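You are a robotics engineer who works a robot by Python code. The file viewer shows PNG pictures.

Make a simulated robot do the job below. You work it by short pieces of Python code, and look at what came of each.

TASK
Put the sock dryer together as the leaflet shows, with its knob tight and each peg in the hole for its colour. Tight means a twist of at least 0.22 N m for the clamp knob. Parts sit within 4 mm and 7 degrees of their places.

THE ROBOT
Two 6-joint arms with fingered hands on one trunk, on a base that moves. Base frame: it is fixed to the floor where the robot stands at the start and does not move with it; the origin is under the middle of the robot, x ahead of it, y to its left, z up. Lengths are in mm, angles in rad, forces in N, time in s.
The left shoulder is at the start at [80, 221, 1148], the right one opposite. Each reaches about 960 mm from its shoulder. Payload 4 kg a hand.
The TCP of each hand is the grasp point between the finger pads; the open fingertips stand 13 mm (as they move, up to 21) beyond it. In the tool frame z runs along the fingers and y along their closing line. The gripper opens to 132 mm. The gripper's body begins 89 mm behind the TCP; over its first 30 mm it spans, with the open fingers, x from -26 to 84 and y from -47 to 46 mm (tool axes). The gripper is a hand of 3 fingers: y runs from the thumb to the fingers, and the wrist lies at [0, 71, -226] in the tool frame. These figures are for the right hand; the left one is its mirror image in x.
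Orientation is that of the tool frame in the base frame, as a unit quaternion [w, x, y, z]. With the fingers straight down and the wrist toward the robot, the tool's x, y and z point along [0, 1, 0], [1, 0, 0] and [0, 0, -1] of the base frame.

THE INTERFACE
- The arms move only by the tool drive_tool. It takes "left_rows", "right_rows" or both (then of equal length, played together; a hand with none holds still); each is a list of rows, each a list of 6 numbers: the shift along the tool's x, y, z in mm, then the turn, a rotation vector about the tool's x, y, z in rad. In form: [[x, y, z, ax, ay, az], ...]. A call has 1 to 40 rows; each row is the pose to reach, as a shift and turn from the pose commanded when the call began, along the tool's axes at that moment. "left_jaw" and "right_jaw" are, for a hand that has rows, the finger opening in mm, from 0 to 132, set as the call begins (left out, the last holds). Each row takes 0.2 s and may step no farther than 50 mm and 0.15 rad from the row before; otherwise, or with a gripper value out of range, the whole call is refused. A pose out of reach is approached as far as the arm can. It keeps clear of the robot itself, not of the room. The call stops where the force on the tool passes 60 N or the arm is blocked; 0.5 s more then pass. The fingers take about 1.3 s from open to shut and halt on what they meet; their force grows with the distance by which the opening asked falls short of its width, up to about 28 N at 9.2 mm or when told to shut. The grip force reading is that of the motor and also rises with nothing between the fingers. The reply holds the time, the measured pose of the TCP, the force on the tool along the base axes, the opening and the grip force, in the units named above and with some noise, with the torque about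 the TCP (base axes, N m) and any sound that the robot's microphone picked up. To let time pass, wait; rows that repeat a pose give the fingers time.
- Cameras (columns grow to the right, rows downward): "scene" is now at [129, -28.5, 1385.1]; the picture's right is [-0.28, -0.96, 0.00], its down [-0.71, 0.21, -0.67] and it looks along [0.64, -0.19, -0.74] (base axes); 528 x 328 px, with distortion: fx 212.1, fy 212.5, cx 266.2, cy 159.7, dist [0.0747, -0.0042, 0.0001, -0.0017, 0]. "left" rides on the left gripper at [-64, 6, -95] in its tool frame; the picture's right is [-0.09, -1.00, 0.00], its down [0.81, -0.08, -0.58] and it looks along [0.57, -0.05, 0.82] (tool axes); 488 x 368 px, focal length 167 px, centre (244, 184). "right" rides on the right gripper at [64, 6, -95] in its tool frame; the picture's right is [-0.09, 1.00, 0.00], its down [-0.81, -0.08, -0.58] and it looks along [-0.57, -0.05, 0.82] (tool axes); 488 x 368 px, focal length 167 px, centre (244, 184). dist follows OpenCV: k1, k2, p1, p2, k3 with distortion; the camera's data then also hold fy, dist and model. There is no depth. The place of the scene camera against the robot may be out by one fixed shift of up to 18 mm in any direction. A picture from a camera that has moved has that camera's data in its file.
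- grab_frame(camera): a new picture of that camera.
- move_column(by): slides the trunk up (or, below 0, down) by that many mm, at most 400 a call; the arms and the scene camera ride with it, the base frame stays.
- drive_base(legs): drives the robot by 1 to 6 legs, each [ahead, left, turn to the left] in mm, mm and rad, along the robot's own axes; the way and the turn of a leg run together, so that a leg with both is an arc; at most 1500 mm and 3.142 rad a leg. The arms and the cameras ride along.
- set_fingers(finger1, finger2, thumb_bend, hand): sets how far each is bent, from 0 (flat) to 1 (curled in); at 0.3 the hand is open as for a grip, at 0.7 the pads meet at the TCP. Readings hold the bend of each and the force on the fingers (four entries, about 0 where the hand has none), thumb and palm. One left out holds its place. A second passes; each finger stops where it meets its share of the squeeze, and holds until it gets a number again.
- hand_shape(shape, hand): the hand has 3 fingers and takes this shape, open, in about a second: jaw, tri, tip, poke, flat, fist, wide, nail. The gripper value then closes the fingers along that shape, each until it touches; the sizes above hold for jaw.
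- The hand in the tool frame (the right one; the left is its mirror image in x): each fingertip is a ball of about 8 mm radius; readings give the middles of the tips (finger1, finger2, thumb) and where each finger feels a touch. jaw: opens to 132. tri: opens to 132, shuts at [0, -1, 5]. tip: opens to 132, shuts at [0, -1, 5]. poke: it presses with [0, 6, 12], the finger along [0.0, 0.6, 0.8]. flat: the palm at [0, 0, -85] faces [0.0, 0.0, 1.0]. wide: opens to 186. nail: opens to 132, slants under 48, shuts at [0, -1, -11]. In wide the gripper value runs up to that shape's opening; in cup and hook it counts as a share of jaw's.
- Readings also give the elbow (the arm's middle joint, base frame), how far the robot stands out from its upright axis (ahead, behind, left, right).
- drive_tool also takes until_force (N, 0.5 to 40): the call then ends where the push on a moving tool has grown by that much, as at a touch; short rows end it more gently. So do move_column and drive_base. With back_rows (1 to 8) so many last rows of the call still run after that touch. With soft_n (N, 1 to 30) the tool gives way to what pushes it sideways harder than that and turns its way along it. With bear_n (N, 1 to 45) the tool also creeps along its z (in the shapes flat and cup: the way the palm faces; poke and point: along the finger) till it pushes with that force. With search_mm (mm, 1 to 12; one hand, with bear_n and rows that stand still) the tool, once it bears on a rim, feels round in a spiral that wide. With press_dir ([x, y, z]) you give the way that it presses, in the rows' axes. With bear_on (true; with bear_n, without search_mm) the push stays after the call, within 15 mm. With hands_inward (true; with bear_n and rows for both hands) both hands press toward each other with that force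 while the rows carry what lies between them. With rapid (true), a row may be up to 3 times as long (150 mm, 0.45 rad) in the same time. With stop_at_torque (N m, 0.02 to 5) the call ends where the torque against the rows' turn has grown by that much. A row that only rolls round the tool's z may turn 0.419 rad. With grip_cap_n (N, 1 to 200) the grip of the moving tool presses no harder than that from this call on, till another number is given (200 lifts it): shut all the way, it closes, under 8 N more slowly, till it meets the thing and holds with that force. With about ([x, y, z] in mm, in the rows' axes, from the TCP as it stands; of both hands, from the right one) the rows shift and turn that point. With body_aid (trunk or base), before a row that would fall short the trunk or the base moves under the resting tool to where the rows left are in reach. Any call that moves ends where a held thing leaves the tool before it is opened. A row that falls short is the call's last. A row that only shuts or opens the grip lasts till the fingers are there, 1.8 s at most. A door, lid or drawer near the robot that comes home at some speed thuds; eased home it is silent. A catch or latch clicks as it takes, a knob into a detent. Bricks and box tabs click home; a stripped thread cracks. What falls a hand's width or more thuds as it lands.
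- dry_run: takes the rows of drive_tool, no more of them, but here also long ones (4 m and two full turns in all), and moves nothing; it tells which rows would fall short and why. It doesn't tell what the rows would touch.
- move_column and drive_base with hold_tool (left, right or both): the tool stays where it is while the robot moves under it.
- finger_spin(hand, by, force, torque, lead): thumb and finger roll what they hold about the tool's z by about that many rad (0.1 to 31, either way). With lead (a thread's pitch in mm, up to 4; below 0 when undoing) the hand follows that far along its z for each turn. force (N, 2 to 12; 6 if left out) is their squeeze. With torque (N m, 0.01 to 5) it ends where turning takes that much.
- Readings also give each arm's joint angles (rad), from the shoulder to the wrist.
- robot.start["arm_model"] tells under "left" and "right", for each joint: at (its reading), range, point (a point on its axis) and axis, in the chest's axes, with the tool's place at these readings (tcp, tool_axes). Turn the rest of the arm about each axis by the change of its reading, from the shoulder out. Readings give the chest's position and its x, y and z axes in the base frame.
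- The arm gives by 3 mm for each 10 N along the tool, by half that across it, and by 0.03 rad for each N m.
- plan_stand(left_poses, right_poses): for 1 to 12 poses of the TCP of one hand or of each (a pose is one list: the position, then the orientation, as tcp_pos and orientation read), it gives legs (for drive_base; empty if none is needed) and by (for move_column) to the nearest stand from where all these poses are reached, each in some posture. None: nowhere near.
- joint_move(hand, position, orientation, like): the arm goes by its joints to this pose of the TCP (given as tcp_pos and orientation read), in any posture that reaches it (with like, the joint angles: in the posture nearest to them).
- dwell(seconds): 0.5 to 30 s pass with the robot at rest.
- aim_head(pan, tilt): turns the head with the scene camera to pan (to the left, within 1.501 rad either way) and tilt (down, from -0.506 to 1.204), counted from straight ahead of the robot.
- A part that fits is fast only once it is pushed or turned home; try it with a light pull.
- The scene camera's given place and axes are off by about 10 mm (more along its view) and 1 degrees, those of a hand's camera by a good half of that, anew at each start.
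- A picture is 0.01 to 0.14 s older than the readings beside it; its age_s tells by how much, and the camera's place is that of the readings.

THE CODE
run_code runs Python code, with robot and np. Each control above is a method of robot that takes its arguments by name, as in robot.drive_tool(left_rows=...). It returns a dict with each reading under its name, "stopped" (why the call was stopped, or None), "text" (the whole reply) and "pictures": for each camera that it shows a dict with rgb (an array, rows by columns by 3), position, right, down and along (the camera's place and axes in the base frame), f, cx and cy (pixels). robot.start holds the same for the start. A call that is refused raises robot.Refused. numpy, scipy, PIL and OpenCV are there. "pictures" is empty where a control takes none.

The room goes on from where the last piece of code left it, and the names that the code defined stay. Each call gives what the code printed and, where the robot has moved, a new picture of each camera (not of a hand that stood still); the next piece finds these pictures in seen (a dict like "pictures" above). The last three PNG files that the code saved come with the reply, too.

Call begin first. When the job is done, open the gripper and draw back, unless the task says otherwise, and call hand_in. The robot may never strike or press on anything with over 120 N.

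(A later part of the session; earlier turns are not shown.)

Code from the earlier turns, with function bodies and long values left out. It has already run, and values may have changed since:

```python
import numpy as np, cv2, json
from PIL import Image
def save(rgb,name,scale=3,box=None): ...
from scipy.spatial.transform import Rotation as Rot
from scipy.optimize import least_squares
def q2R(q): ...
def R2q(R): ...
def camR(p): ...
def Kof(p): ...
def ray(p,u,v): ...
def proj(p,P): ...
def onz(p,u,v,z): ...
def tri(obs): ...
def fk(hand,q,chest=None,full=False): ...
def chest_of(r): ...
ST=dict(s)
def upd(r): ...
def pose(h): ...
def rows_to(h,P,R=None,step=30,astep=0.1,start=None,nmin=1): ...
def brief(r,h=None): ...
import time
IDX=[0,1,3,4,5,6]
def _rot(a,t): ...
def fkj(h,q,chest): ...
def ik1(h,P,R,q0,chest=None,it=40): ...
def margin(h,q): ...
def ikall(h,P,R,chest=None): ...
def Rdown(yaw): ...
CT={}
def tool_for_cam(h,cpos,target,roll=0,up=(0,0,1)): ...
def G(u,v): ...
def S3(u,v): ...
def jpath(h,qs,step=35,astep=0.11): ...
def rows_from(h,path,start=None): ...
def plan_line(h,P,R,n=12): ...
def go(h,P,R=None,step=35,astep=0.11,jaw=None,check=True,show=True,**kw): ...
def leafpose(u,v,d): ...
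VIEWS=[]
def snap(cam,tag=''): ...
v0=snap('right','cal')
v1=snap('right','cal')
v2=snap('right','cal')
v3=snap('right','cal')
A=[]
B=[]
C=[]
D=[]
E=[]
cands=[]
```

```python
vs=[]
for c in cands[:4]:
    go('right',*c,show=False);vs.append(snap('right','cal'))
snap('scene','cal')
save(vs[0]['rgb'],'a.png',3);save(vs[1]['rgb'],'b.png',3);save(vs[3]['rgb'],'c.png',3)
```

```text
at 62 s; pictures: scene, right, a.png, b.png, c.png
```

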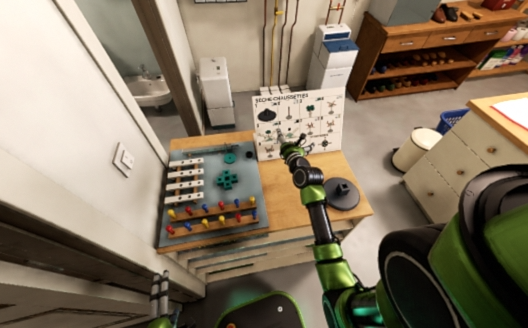

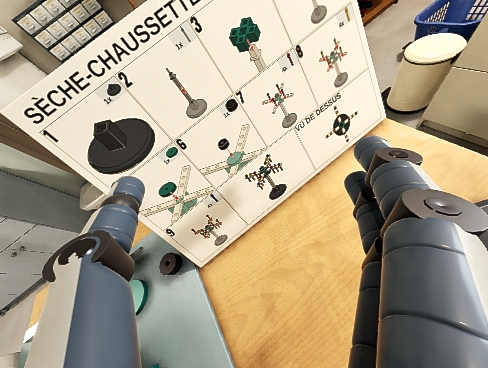

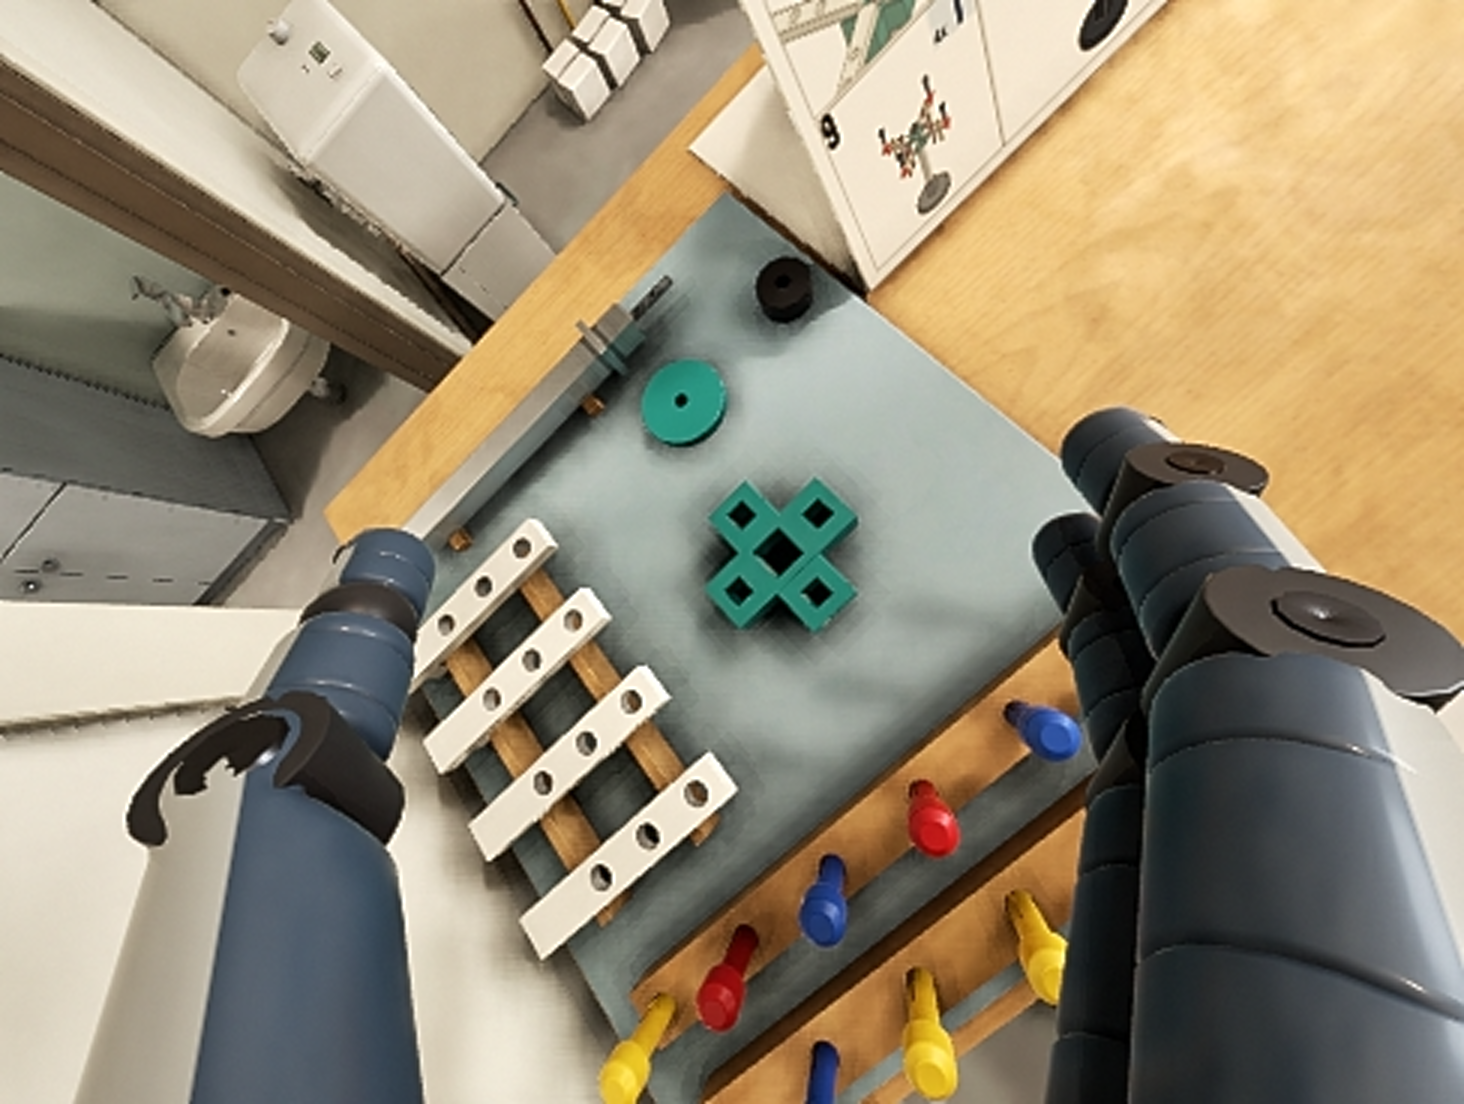

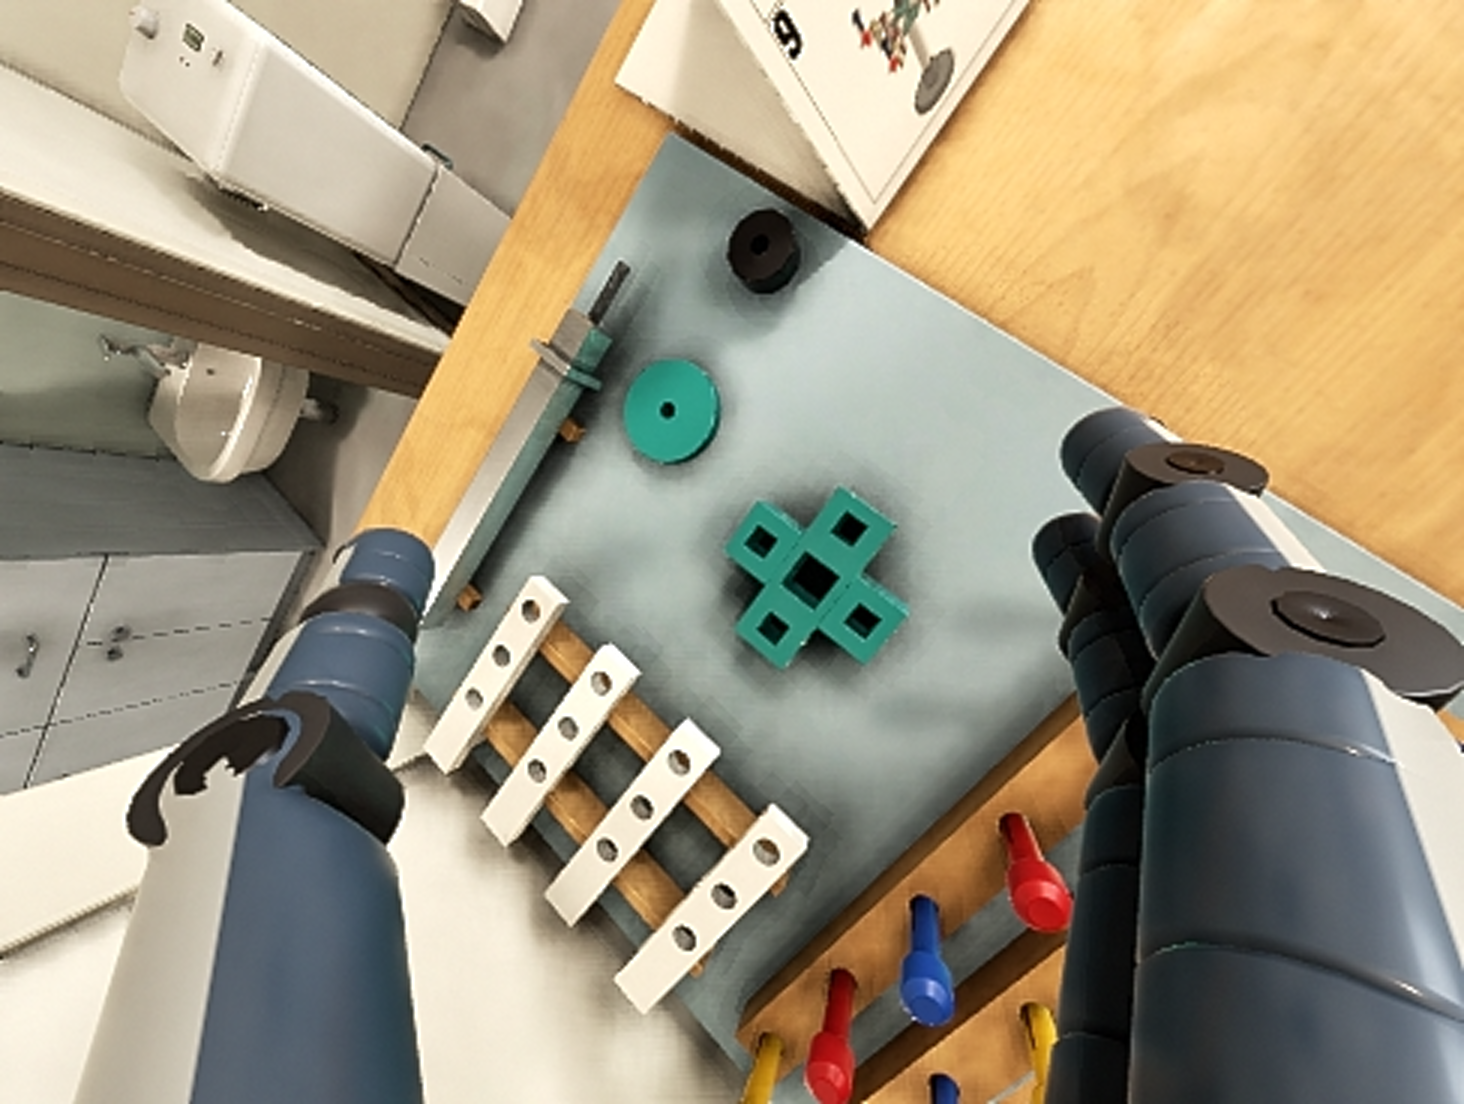

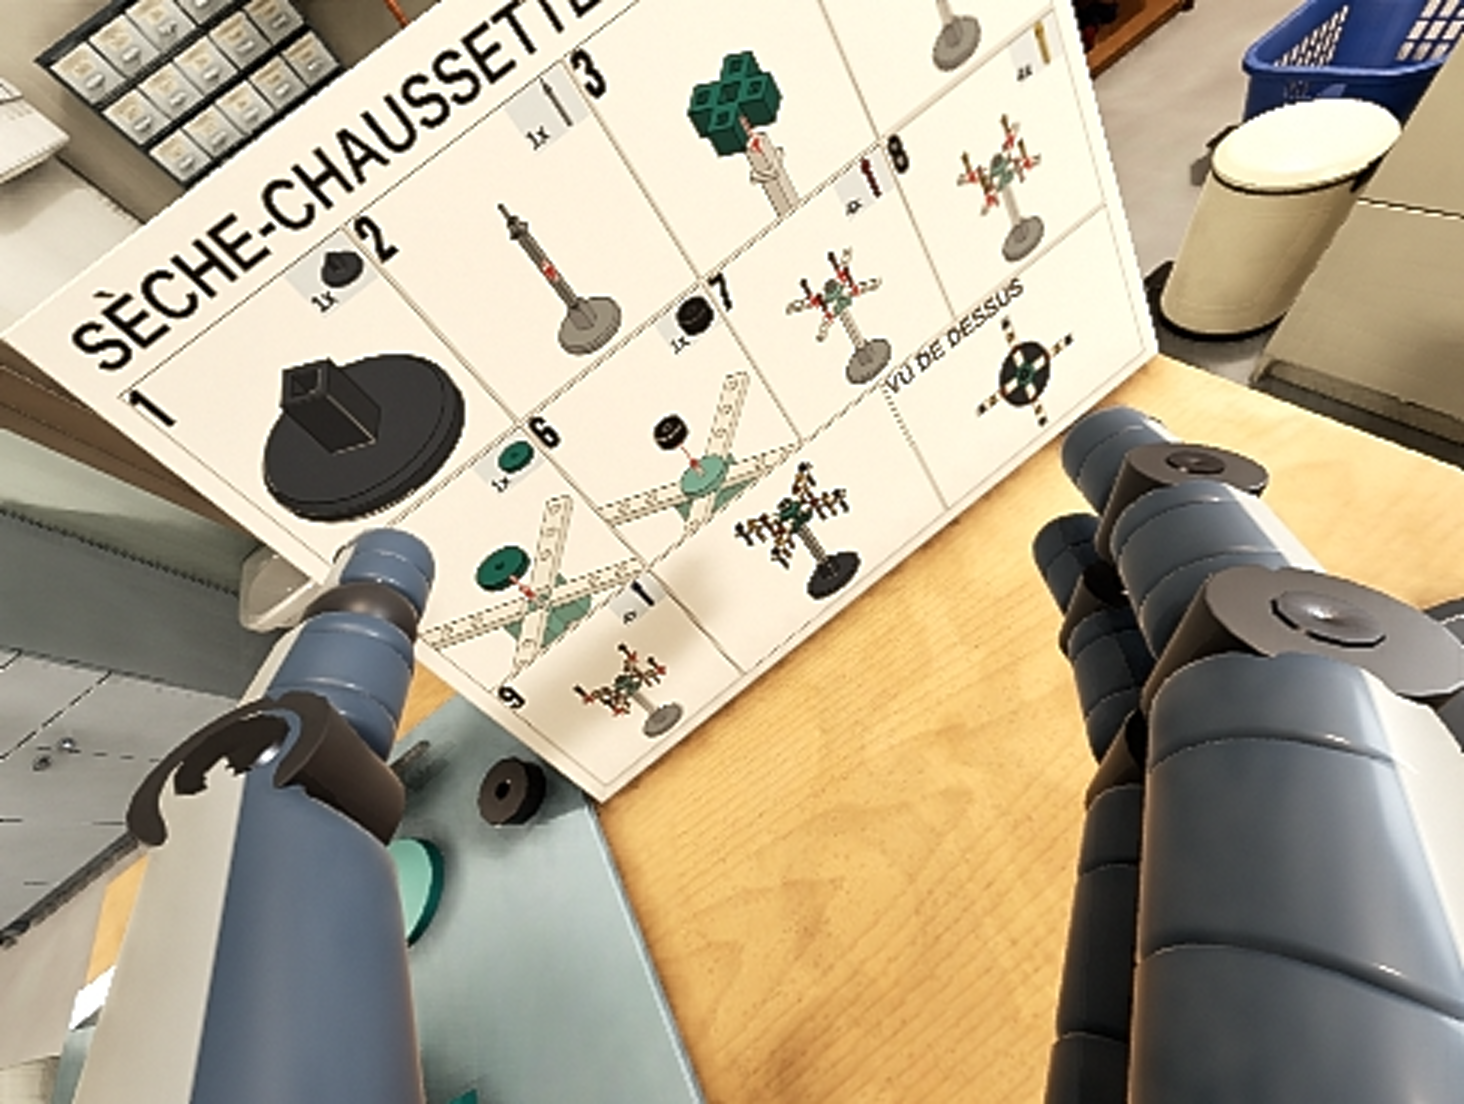

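```python
from scipy.sparse import lil_matrix
sift=cv2.SIFT_create(contrastThreshold=0.02)
def fmask(cam):
    m=np.full((368,488),255,np.uint8)
    if cam=='scene': return None
    polys=[np.array([[20,368],[38,270],[75,222],[108,172],[148,170],[150,210],[140,368]]),np.array([[345,368],[340,170],[350,132],[385,130],[430,145],[488,195],[488,368]])]
    for pl in polys:
        if cam=='left': pl=np.c_[487-pl[:,0],pl[:,1]]
        cv2.fillPoly(m,[pl.astype(np.int32)],0)
    return m
def feats(p):
    if 'kp' in p: return
    gr=cv2.cvtColor(np.array(p['rgb']),cv2.COLOR_RGB2GRAY);gr=cv2.resize(gr,None,fx=2,fy=2,interpolation=cv2.INTER_CUBIC)
    m=fmask(p['cam']);m=None if m is None else cv2.resize(m,None,fx=2,fy=2,interpolation=cv2.INTER_NEAREST)
    k,d=sift.detectAndCompute(gr,m);p['kp']=np.array([x.pt for x in k])/2-0.25-0.125;p['de']=d
def rays(p,uv):
    d=np.array(p.get('dist',np.zeros(5)),float)
    xy=cv2.undistortPoints(np.array(uv,float).reshape(-1,1,2),Kof(p),d)[:,0]
    r=np.c_[xy,np.ones(len(xy))]@camR(p).T;return r/np.linalg.norm(r,axis=1,keepdims=True)
def match(a,b,thr=0.04):
    feats(a);feats(b);ms=cv2.BFMatcher().knnMatch(a['de'],b['de'],k=2)
    ms=[m for m,n in ms if m.distance<0.75*n.distance]
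    if not ms: return []
    ia=np.array([m.queryIdx for m in ms]);ib=np.array([m.trainIdx for m in ms])
    ra=rays(a,a['kp'][ia]);rb=rays(b,b['kp'][ib]);t=np.array(b['position'])-np.array(a['position']);t/=np.linalg.norm(t)
    n=np.cross(ra,t);n/=np.linalg.norm(n,axis=1,keepdims=True);e=np.abs((n*rb).sum(1))
    return [(i,j) for i,j,x in zip(ia,ib,e) if x<thr]
def tracks_of(V):
    par={}
    def f(x):
        while par.setdefault(x,x)!=x:x=par[x]
        return x
    for i in range(len(V)):
        for j in range(i+1,len(V)):
            if np.linalg.norm(np.array(V[i]['position'])-V[j]['position'])<10: continue
            for a,b in match(V[i],V[j]): par[f((i,tuple(V[i]['kp'][a].round(2))))]=f((j,tuple(V[j]['kp'][b].round(2))))
    T={}
    for x in list(par):T.setdefault(f(x),[]).append(x)
    return [t for t in T.values() if len(set(i for i,_ in t))==len(t) and len(t)>=2]
def corrected(p,c):
    p=dict(p);R=camR(p);p['position']=np.array(p['position'])+R@c[3:6];R=R@Rot.from_rotvec(c[:3]).as_matrix()
    p['right'],p['down'],p['along']=R.T
    if len(c)>6:
        p['f']=p['f']*(1+c[6]);p['cx']=p['cx']+c[7];p['cy']=p['cy']+c[8]
        if 'fy' in p:p['fy']=p['fy']*(1+c[6])
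    return p
def BA(V,T,c0,free_f=False,pv=(0.0015,0.5)):
    # c: dict cam->9 params ; points eliminated by linear triangulation
    cams=sorted(set(v['cam'] for v in V));nv=len(V)
    oi=np.array([i for t in T for i,_ in t]);ot=np.array([k for k,t in enumerate(T) for _ in t]);ouv=np.array([uv for t in T for _,uv in t],float)
    def res(x,full=False):
        O=np.zeros((len(oi),3));D=np.zeros((len(oi),3))
        for i,v in enumerate(V):
            c=x[9*cams.index(v['cam']):][:9].copy();c[:6]+=x[9*len(cams)+6*i:][:6]
            p=corrected(v,c);m=oi==i
            if m.any():O[m]=p['position'];D[m]=rays(p,ouv[m])
        M=np.eye(3)-D[:,:,None]*D[:,None,:];A=np.zeros((len(T),3,3));b=np.zeros((len(T),3))
        w=np.ones(len(oi))
        for it in range(2):
            A[:]=0;b[:]=0;np.add.at(A,ot,M*w[:,None,None]);np.add.at(b,ot,np.einsum('nij,nj->ni',M,O)*w[:,None])
            X=np.linalg.solve(A+1e-9*np.eye(3)*w.mean(),b[...,None])[...,0];dd=X[ot]-O;dist=np.linalg.norm(dd,axis=1);w=(300/dist)**2
        e=np.cross(D,dd/dist[:,None])*170
        if full:return X,np.linalg.norm(e,axis=1),(dd*D).sum(1)
        pr=[]
        for k in range(len(cams)):
            c=x[9*k:9*k+9];pr+=list(c[:3]/0.03)+list(c[3:6]/15)+[c[6]/(0.03 if free_f else 1e-4),c[7]/(1 if free_f else 1e-2),c[8]/(1 if free_f else 1e-2)]
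        pvv=x[9*len(cams):].reshape(-1,6)/np.array([pv[0]]*3+[pv[1]]*3)
        en=np.linalg.norm(e,axis=1,keepdims=True)
        e=e/np.sqrt(1+(en/0.7)**2)/0.35
        return np.r_[e.ravel(),pr,pvv.ravel()]
    x0=np.r_[np.concatenate([c0.get(c,np.zeros(9)) for c in cams]),np.zeros(6*nv)]
    sc_=np.r_[np.tile([.01]*3+[3]*3+[.01,1,1],len(cams)),np.tile([.01]*3+[3]*3,nv)]
    o=least_squares(res,x0,x_scale=sc_,max_nfev=40)
    X,e,dep=res(o.x,True);cov=np.linalg.inv(o.jac.T@o.jac)
    return {c:o.x[9*k:9*k+9] for k,c in enumerate(cams)},o.x[9*len(cams):].reshape(-1,6),X,e,np.sqrt(np.diag(cov))[:9*len(cams)]
V=[v for v in VIEWS if v['cam']=='right']
T=tracks_of(V);print(len(V),len(T),sum(len(t)>2 for t in T))
for ff in(False,True):
    c,pv,X,e,sd=BA(V,T,{},ff);print(np.round(c['right'],4).tolist(),'\nsd',sd.round(4).tolist(),'\nmed',np.median(e),(e<1).mean());print((pv*[1000,1000,1000,1,1,1]).round(1))
```

```text
8 1511 398
[-0.0084, -0.0061, 0.0113, 1.8935, -1.8959, 13.3761, 0.0, -0.0009, -0.0011] 
sd [0.0015, 0.0014, 0.0017, 0.7652, 0.5984, 1.3229, 0.0001, 0.01, 0.01] 
med 0.14608320359147764 0.8443954833379235
[[ 0.2  0.4  1.  -0.2 -0.2  0.2]
 [-1.7  1.7 -0.3  0.3  0.2  1. ]
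 [ 1.4  0.5  0.9  0.2  0.  -0.6]
 [-1.2 -0.6  1.6 -0.3  0.5  0.3]
 [ 0.8 -1.5 -0.9 -0.3  0.1 -0.8]
 [ 0.4 -0.8 -0.3  0.5 -0.5  0.3]
 [ 1.5  0.3 -1.2  0.2 -0.2 -0.4]
 [-1.5 -0.  -0.9 -0.5  0.   0. ]]
[-0.0069, -0.0082, 0.0117, 1.2753, -2.9863, 12.1185, 0.0021, -0.7913, -0.6078] 
sd [0.0016, 0.0015, 0.0017, 0.7862, 0.6618, 1.4146, 0.0018, 0.2426, 0.1856] 
med 0.14445371216987815 0.8443954833379235
[[ 0.5  0.   0.8 -0.  -0.2  0. ]
 [-1.4  1.8 -0.3  0.3  0.4  0.7]
 [ 1.4  0.2  0.8  0.1 -0.2 -0.6]
 [-1.2 -0.6  1.5 -0.2  0.4  0.3]
 [ 0.8 -1.2 -0.9 -0.2  0.  -0.8]
 [ 0.1 -0.4  0.2  0.6 -0.5  0.4]
 [ 1.5  0.2 -1.2  0.1  0.  -0.2]
 [-1.8 -0.  -0.9 -0.6  0.1  0.1]]
at 62 s; pictures: none, as the robot has not moved
```

```python
def fixpp(p):
    if p.get('cam','x') in('left','right') and p['cx']==244: p['cx']=243.5;p['cy']=183.5
    return p
for v in VIEWS: fixpp(v)
c,pv,X,e,sd=BA(V,T,c,False);CAL=dict(c);print(np.round(c['right'],4).tolist())
def C_(p): 
    fixpp(p);return corrected(p,CAL.get(p['cam'],np.zeros(9)))
def px(p,u,v,sc=3,box=(0,0)): return (C_(p),box[0]+(u+.5)/sc-.5,box[1]+(v+.5)/sc-.5)
Pt,Rt=VIEWS[0]['tP'],VIEWS[0]['tR'];print(proj(C_(VIEWS[0]),[Pt+Rt@np.array(x) for x in ST['right_fingertips']]))
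va,vb,vd=vs[0],vs[1],vs[3]
for k,o in{'leafBL':[(v3,832,514),(va,870,292),(vb,866,236),(vd,602,804),(v1,436,822)],'leafTL':[(v1,326,345),(v2,276*1.5,259*1.5)],'leafTR':[(v1,1255,368),(v0,928,660),(v2,678*1.5,103*1.5)],'leafBR':[(v3,1375,234),(vd,1157,353),(v0,910,1040)],
 'matBR':[(v3,755,395),(va,727,194),(vb,671,133)],'knob':[(v3,764,491),(va,782,281),(vb,759,243),(vd,502,790)],'disc':[(v3,663,551),(va,681,400),(vb,667,409)],'hubC':[(v3,692,706),(va,778,551),(vb,815,579)],
 'a1h3':[(v3,567,881),(va,696,793),(vb,766,851)],'a1h2':[(v3,520,905),(va,648,835),(vb,724,896)],'a1h1':[(v3,476,926),(va,602,877),(vb,685,938)],'a4h3':[(v3,505,633),(va,522,547),(vb,530,609)],'tip':[(v3,683,456),(va,667,280),(vb,624,264)]}.items():
    print(k,tri([px(*x) for x in o]))
```

```text
[-0.0072, -0.0072, 0.0116, 1.52, -2.6706, 12.7863, 0.0, -0.0005, -0.0001]
[[374.03 149.24]
 [361.07 183.52]
 [126.48 189.  ]]
leafBL (array([ 704.92, -180.  ,  863.35]), [1.6, 0.9, 2.1, 0.1, 0.5])
leafTL (array([ 850.84, -199.81, 1126.05]), [0.6, 0.6])
leafTR (array([ 802.1 , -617.19, 1124.31]), [1.2, 1.3, 0.8])
leafBR (array([ 652.58, -601.97,  861.13]), [0.1, 1.4, 1.5])
matBR (array([ 845.22, -192.48,  856.92]), [1.7, 0.4, 2.2])
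knob (array([ 743.14, -146.08,  889.37]), [1.0, 0.4, 1.1, 0.3])
disc (array([756.23, -52.15, 874.37]), [0.4, 1.2, 0.9])
hubC (array([633.25, -18.2 , 893.61]), [1.2, 0.5, 1.4])
a1h3 (array([581.27, 103.46, 909.48]), [1.1, 0.7, 0.8])
a1h2 (array([585.17, 136.87, 911.93]), [0.1, 0.6, 0.7])
a1h1 (array([589.02, 171.28, 911.82]), [0.2, 0.7, 0.9])
a4h3 (array([759.83,  84.02, 904.31]), [0.8, 1.2, 1.2])
tip (array([ 815.57, -109.09,  884.38]), [0.6, 0.4, 0.9])
at 62 s; pictures: none, as the robot has not moved
```

```python
CT0=dict(CT)
def setCT(h):
    p=[v for v in VIEWS if v['cam']==h];o=[];Rs=[]
    for v in p:
        cv=C_(v);o.append(v['tR'].T@(cv['position']-v['tP']));Rs.append(v['tR'].T@camR(cv))
    CT[h]=(np.mean(o,0),Rot.from_matrix(Rs).mean().as_matrix());print(CT[h],np.std(o,0))
setCT('right')
BL=np.array([705,-180,862.]);TL=np.array([851,-200,1126.]);BR=np.array([653,-602,861.])
ex=(BR-BL)/np.linalg.norm(BR-BL);ey=TL-BL;ey-=ex*(ey@ex);H_=np.linalg.norm(ey);ey/=H_;nrm=np.cross(ex,ey);W_=np.linalg.norm(BR-BL);print(ex,ey,nrm,W_,H_)
def leafpose(u,v,d,pitch=50):
    T_=BL+ex*u*W_+ey*v*H_;hn=np.array([nrm[0],nrm[1],0]);hn/=np.linalg.norm(hn);a=np.radians(pitch)
    return tool_for_cam('right',T_+d*(hn*np.cos(a)+np.array([0,0,np.sin(a)])),T_,0)
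def rect(p,u0,u1,v0,v1,s=6):
    us=np.arange(u0*W_,u1*W_,1/s);vv=np.arange(v1*H_,v0*H_,-1/s);U,Vv=np.meshgrid(us,vv)
    Pw=BL+U[...,None]*ex+Vv[...,None]*ey;uv=proj(C_(p),Pw.reshape(-1,3)).reshape(U.shape+(2,)).astype(np.float32)
    return cv2.remap(np.array(p['rgb']),uv[...,0],uv[...,1],cv2.INTER_CUBIC)
LP=[leafpose(.37,.6,165,42),leafpose(.75,.62,165,42),leafpose(.75,.28,165,55),leafpose(.3,.25,165,55)]
for P,R in LP: print(P,(P-BL)@nrm,R[:,2],plan_line('right',P,R))
```

```text
(array([ 58.69,   6.95, -82.07]), array([[-0.11, -0.81, -0.58],
       [ 0.99, -0.09, -0.06],
       [-0.  , -0.58,  0.81]])) [1.09 0.96 0.7 ]
[-0.12 -0.99 -0.  ] [ 0.48 -0.06  0.87] [-0.87  0.11  0.49] 425.1928974006974 302.3410549587062
[ 726.14 -340.85 1062.45] 62.36997115275831 [ 0.99 -0.12 -0.11] (True, 0.62, array([ 0.37,  0.17,  1.54,  1.29, -1.  ,  0.27]), [[176.0, -259.0, 1083.0], [496.0, -384.0, 1095.0]])
[ 709.31 -501.58 1067.35] 62.369971152758275 [ 0.99 -0.12 -0.11] (True, 0.63, array([ 0.68,  0.36,  1.29,  1.38, -1.28,  0.13]), [[212.0, -328.0, 1109.0], [479.0, -544.0, 1100.0]])
[ 670.3  -496.55  987.24] 57.6746833486647 [ 0.94 -0.11 -0.33] (True, 0.63, array([ 0.71,  0.3 ,  1.29,  1.23, -1.35,  0.25]), [[193.0, -318.0, 1099.0], [453.0, -541.0, 1070.0]])
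[ 689.31 -306.09  979.77] 57.6746833486647 [ 0.94 -0.11 -0.33] (True, 0.63, array([ 0.32,  0.08,  1.56,  1.13, -1.  ,  0.46]), [[146.0, -243.0, 1075.0], [472.0, -351.0, 1062.0]])
at 62 s; pictures: none, as the robot has not moved
```

```python
lv=[]
for P,R in LP:
    go('right',P,R,show=False);lv.append(snap('right','leaf'))
Image.fromarray(rect(lv[0],0,.6,.3,.92,5)).save('a.png')
Image.fromarray(rect(lv[1],.48,1,.3,.92,6)).save('b.png')
Image.fromarray(np.hstack([rect(lv[3],0,.55,0,.36,4),rect(lv[2],.55,1,0,.36,4)])).save('c.png')
```

```text
at 71 s; pictures: scene, right, a.png, b.png, c.png
```

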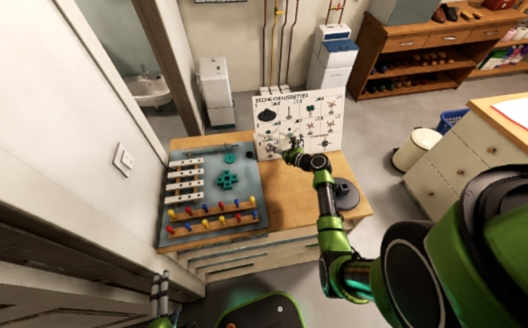

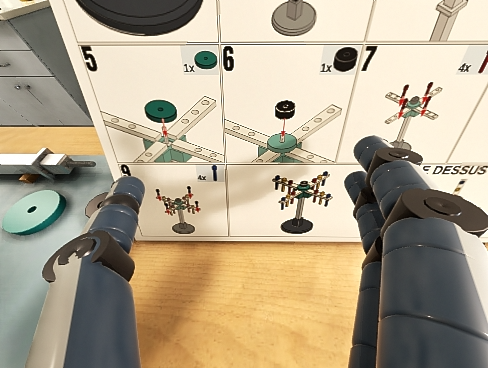

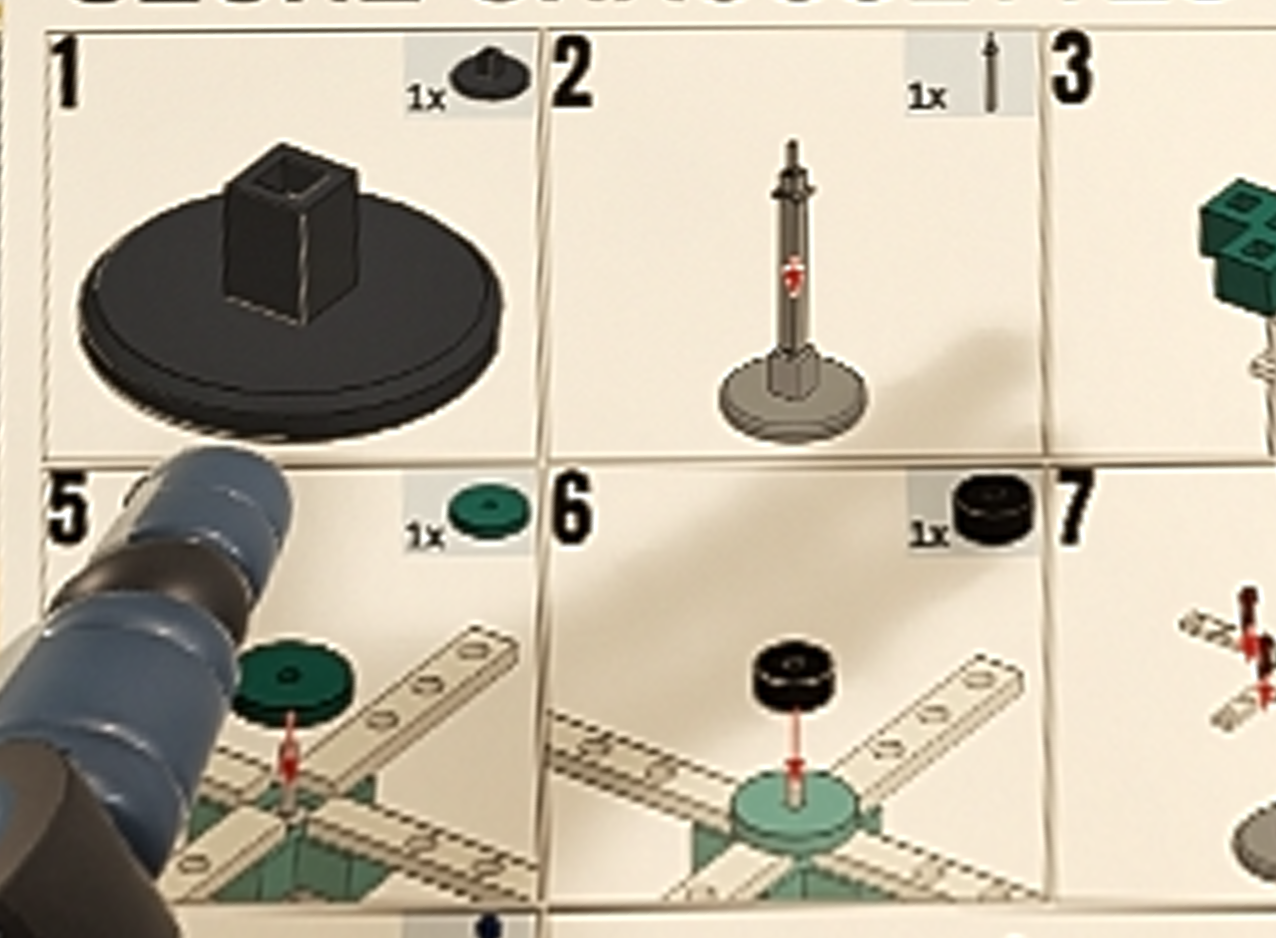

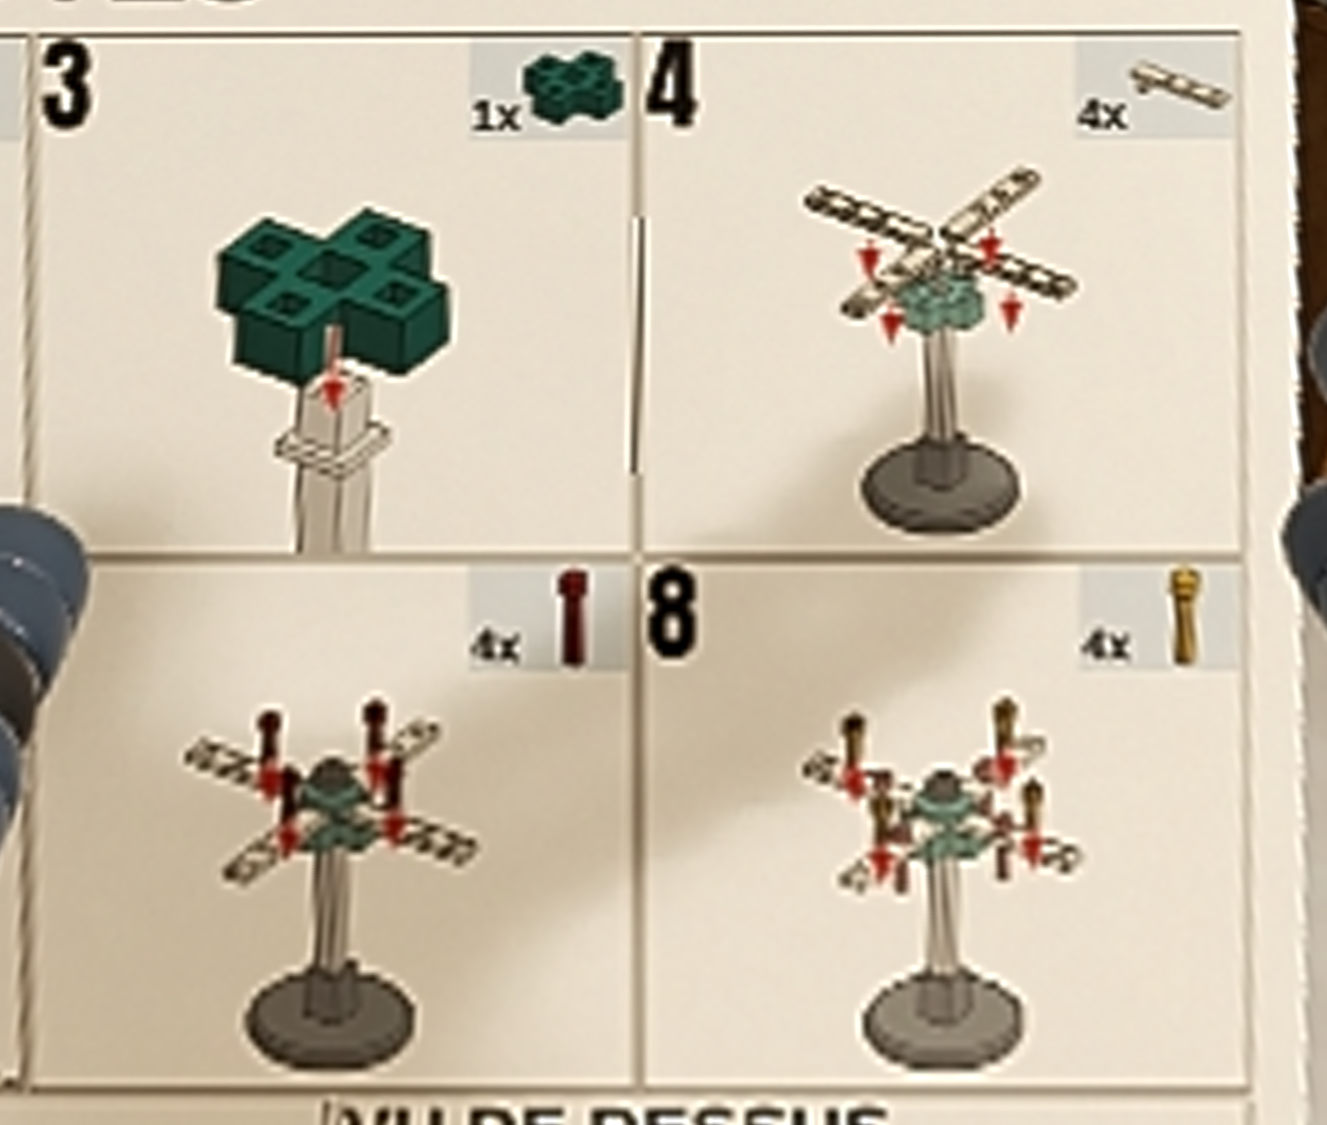

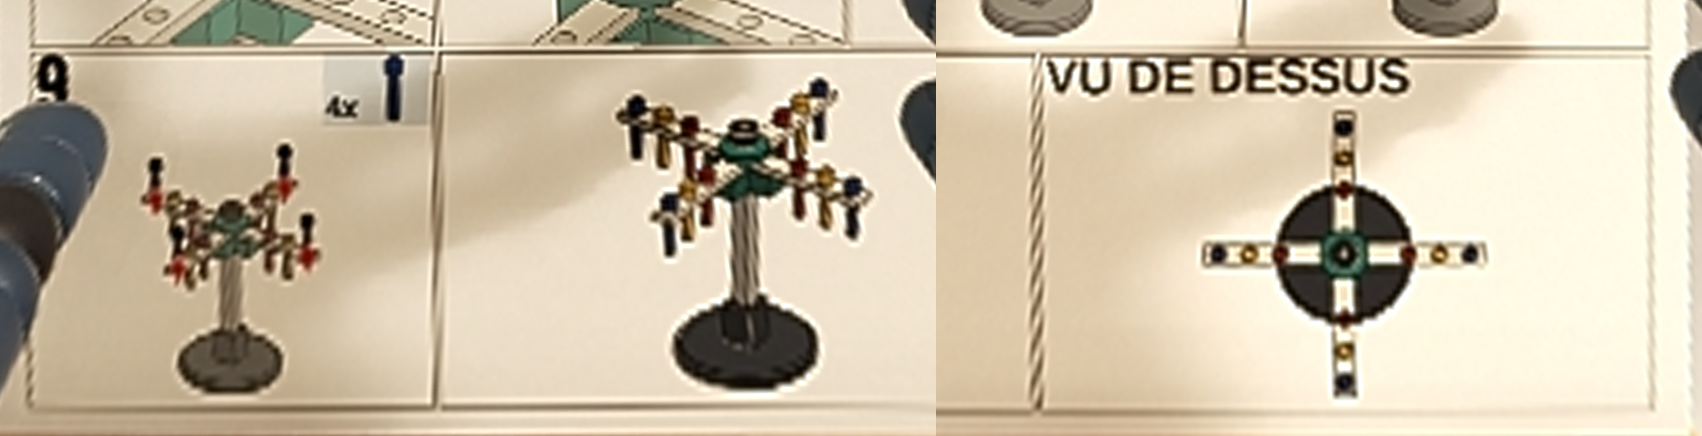

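```python
sc=seen['scene'];print(onz(sc,341,187,925))
BP=[]
for cp,tg,roll in[((430,-400,1180),(430,-470,900),180),((420,-380,1160),(430,-450,900),140),((480,-450,1180),(430,-450,900),100),((400,-450,1180),(470,-450,900),30),((400,-450,1180),(470,-450,900),60)]:
    P,R=tool_for_cam('right',np.array(cp,float),tg,roll,up=(1,0,0));print(P,R[:,2],R[:,1],plan_line('right',P,R),[q[IDX].round(2).tolist() for q in ikall('right',P,R)])
for yaw in(210,240,270):
    P=np.array([440,-450,1060.]);R=Rdown(yaw);print(yaw,plan_line('right',P,R),[q[IDX].round(2).tolist() for q in ikall('right',P,R)])
```

```text
[ 467.12 -455.03  925.  ]
[ 430.43 -425.2  1082.06] [-0.58 -0.2  -0.79] [-0.09  0.98 -0.18] (False, 0.0, array([ 0.2 ,  0.41,  1.68, -1.22, -2.01,  3.  ]), [[259.0, -258.0, 1116.0], [568.0, -321.0, 1253.0]]) []
[ 424.53 -406.51 1062.51] [-0.41 -0.58 -0.7 ] [-0.71  0.69 -0.15] (False, 0.0, array([ 0.02,  0.1 ,  1.98, -1.09, -1.66,  3.  ]), [[155.0, -223.0, 1077.0], [471.0, -228.0, 1212.0]]) [[0.02, 0.09, 1.99, -1.09, -1.66, -2.99], [0.02, 0.09, 1.99, 2.05, 1.66, 0.15]]
[ 462.97 -449.7  1080.31] [-0.24 -0.57 -0.78] [-0.97  0.09  0.24] (True, 0.36, array([ 0.25,  0.16,  2.12, -0.38, -1.64,  2.53]), [[173.0, -245.0, 1081.0], [449.0, -314.0, 1274.0]]) [[0.25, 0.16, 2.12, -0.38, -1.64, 2.53], [0.25, 0.16, 2.12, 2.76, 1.64, -0.61]]
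[ 424.5  -449.18 1081.88] [ 0.69 -0.29 -0.67] [-0.42 -0.9  -0.04] (True, 0.23, array([ 0.95, -0.17,  2.34,  1.05, -1.7 ,  1.16]), [[63.0, -199.0, 1070.0], [240.0, -448.0, 1229.0]]) [[0.95, -0.17, 2.34, -2.1, 1.7, -1.98], [0.95, -0.17, 2.34, 1.05, -1.7, 1.16]]
[ 424.91 -449.28 1081.98] [ 0.48 -0.5  -0.72] [-0.81 -0.57 -0.14] (True, 0.12, array([ 0.71, -0.28,  2.44,  0.63, -1.26,  1.68]), [[28.0, -178.0, 1075.0], [260.0, -376.0, 1234.0]]) [[0.71, -0.28, 2.44, -2.51, 1.26, -1.46], [0.71, -0.28, 2.44, 0.63, -1.26, 1.68]]
210 (True, 0.07, array([ 0.72,  0.22,  2.08,  0.71, -1.93,  2.28]), [[168.0, -299.0, 1088.0], [379.0, -485.0, 1286.0]]) [[0.72, 0.22, 2.08, -2.43, 1.93, -0.86], [0.72, 0.22, 2.08, 0.71, -1.93, 2.28]]
240 (False, 0.0, array([ 0.73,  0.31,  1.96,  0.89, -2.01,  1.94]), [[190.0, -321.0, 1099.0], [403.0, -514.0, 1289.0]]) []
270 (False, 0.0, array([ 0.74,  0.41,  1.85,  0.99, -2.01,  1.6 ]), [[217.0, -346.0, 1118.0], [430.0, -539.0, 1307.0]]) []
at 71 s; pictures: none, as the robot has not moved
```

```python
P,R=pose('right');go('right',np.array([620,-330,1100.]),R,show=False)
bv=[]
for cp,tg,roll in[((400,-450,1180),(470,-450,900),30),((500,-450,1160),(450,-450,900),100),((440,-380,1130),(450,-450,900),70)]:
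    P,R=tool_for_cam('right',np.array(cp,float),tg,roll,up=(1,0,0));print(P,plan_line('right',P,R))
    go('right',P,R,show=False);bv.append(snap('right','base'))
for v,n in zip(bv,'abc'):save(v['rgb'],n+'.png',5,(144,84,344,284))
```

```text
[ 424.5  -449.18 1081.88] (True, 0.23, array([ 0.95, -0.17,  2.34,  1.05, -1.7 ,  1.17]), [[63.0, -199.0, 1070.0], [240.0, -448.0, 1229.0]])
[ 481.65 -449.7  1060.55] (True, 0.18, array([ 0.23,  0.18,  2.02, -0.39, -1.59,  2.56]), [[179.0, -245.0, 1084.0], [470.0, -314.0, 1254.0]])
[ 444.71 -408.8  1033.17] (True, 0.27, array([ 0.18, -0.3 ,  2.29, -0.21, -1.04,  2.15]), [[6.0, -207.0, 1076.0], [328.0, -266.0, 1181.0]])
at 82 s; pictures: scene, right, a.png, b.png, c.png
```

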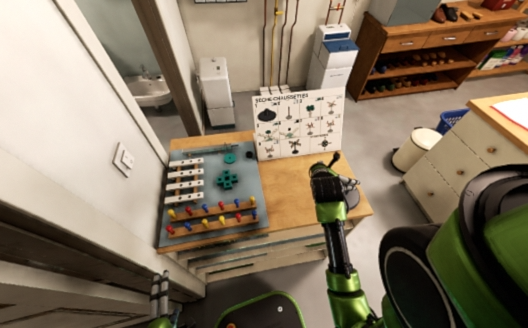

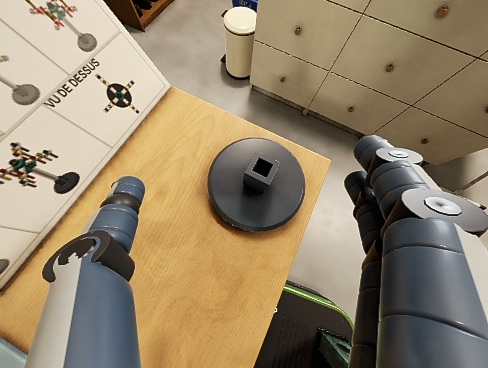

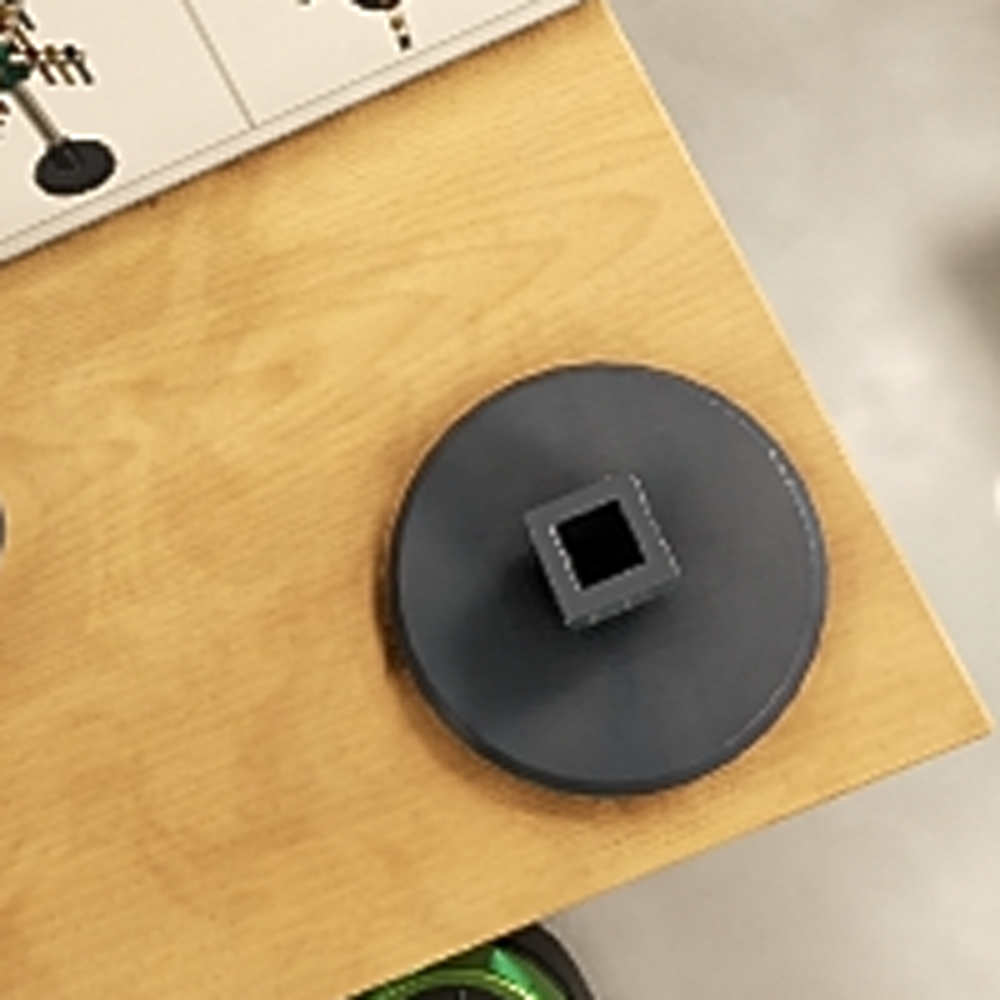

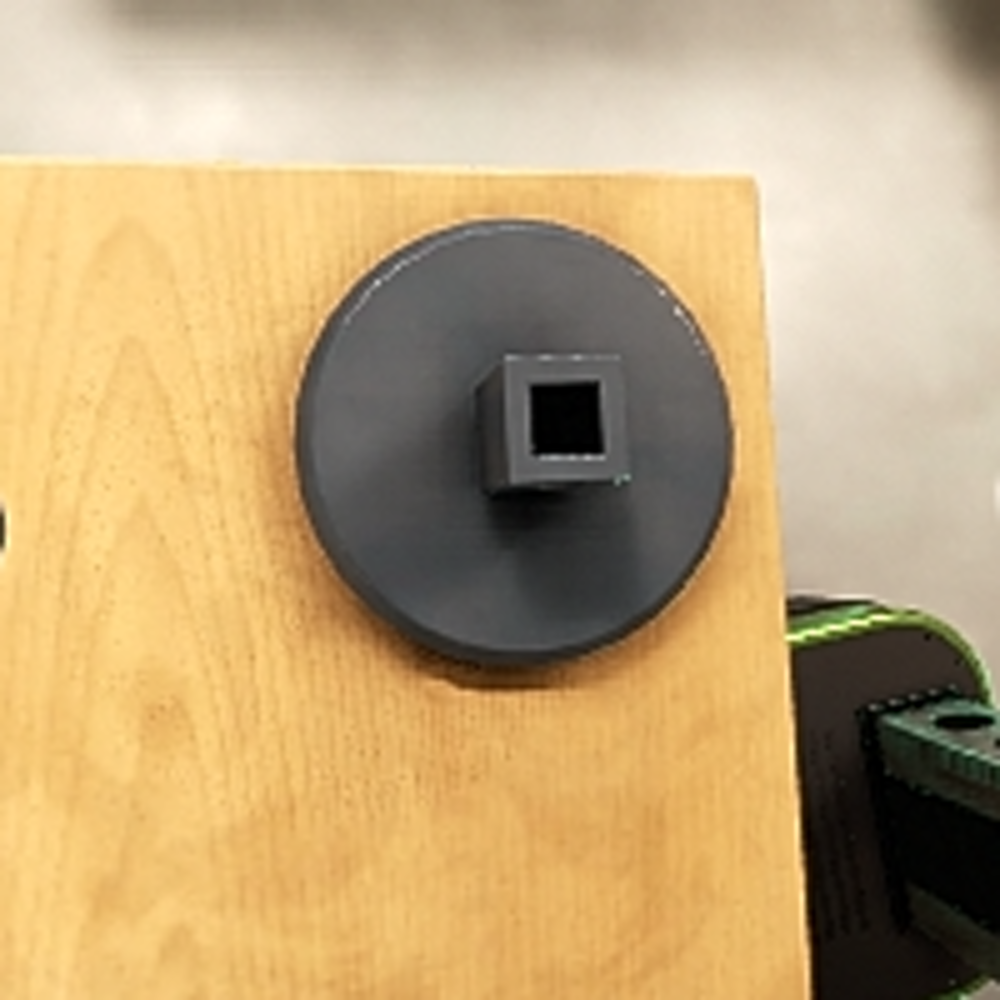

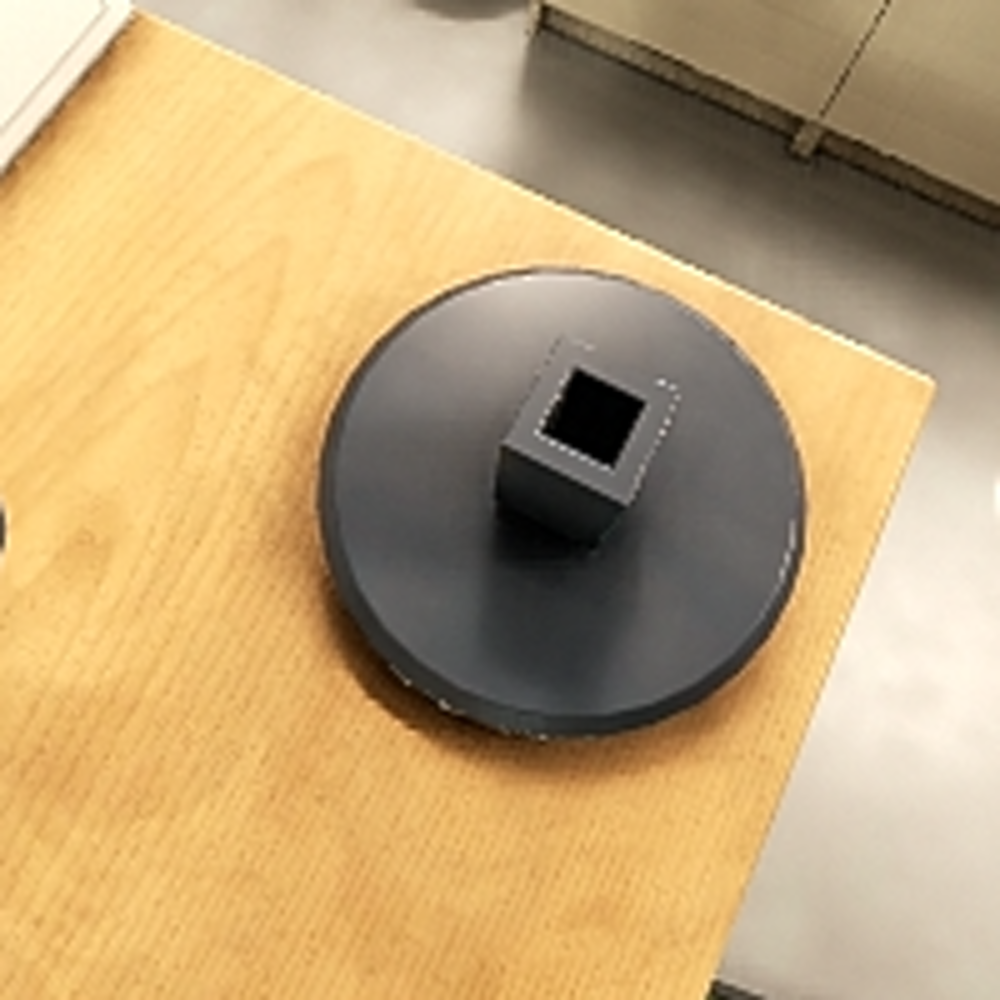

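```python
for v in VIEWS: fixpp(v)
V=[v for v in VIEWS if v['cam']=='right']
t0=time.time();T=tracks_of(V);print(len(V),len(T),sum(len(t)>2 for t in T))
c,pv,X,e,sd=BA(V,T,CAL,False);print(np.round(c['right'],4).tolist(),'\nsd',sd.round(4).tolist(),'\nmed',np.median(e),(e<1).mean());print((pv*[1000,1000,1000,1,1,1]).round(1),time.time()-t0)
CAL.update(c);setCT('right')
B_=(144,84)
cs=[]
for o in[[(557,526),(531,455),(547,431)],[(618,497),(528,384),(579,367)],[(646,561),(599,380),(645,401)],[(581,590),(605,453),(613,465)]]:
    pass
for k,o in{'FL':[(581,590),(605,453),(613,465)],'FR':[(646,561),(599,380),(645,401)],'BR':[(618,497),(528,384),(579,367)],'BL':[(557,526),(531,455),(547,431)],'tab':[(992,735),(756,178),(936,381)]}.items():
    print(k,tri([px(v,a,b,5,B_) for v,(a,b) in zip(bv,o)]))
```

```text
15 2893 865
[-0.0082, -0.0064, 0.0118, 1.4844, -2.7258, 12.3603, 0.0, -0.0006, -0.0001] 
sd [0.0009, 0.0008, 0.0009, 0.4089, 0.3904, 0.81, 0.0001, 0.01, 0.01] 
med 0.15508922905585545 0.800026986911348
[[ 1.2  0.4  0.9 -0.1 -0.2 -0.3]
 [-1.9  1.7 -0.1  0.1  0.3  0.5]
 [ 1.4  0.4  0.7  0.1 -0.4 -0.7]
 [-1.  -0.6  1.7 -0.2  0.5  0.1]
 [ 0.9 -1.1 -0.8 -0.1 -0.  -0.8]
 [ 0.5 -0.1  0.2  0.7 -0.5  0.2]
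 [ 2.7  0.4 -1.1  0.4  0.1 -0.5]
 [-0.4  0.5 -0.8 -0.6  0.3 -0.4]
 [-1.2 -0.1  1.1  0.7  0.5  0.1]
 [-0.6  0.4  0.1 -0.2 -0.2  0.6]
 [ 1.4 -0.   0.5  0.1 -0.6 -0.2]
 [-1.  -0.9 -0.2  0.2 -0.3  0.8]
 [-2.3 -1.7 -1.6 -0.8  0.9  0.9]
 [ 0.  -0.4  0.6 -0.4 -0.5 -0.3]
 [ 0.2  1.2 -1.1  0.1  0.1 -0.1]] 121.75221872329712
(array([ 59.27,   7.01, -82.52]), array([[-0.11, -0.81, -0.58],
       [ 0.99, -0.09, -0.06],
       [-0.  , -0.58,  0.81]])) [1.13 0.98 0.75]
FL (array([ 424.68, -459.41,  933.31]), [1.6, 1.3, 0.6])
FR (array([ 422.21, -480.35,  931.67]), [1.7, 1.2, 0.8])
BR (array([ 442.56, -482.96,  931.6 ]), [2.1, 1.6, 0.9])
BL (array([ 444.75, -462.96,  930.34]), [1.8, 1.6, 0.9])
tab (array([ 318.66, -559.23,  862.53]), [1.1, 1.2, 1.0])
at 82 s; pictures: none, as the robot has not moved
```

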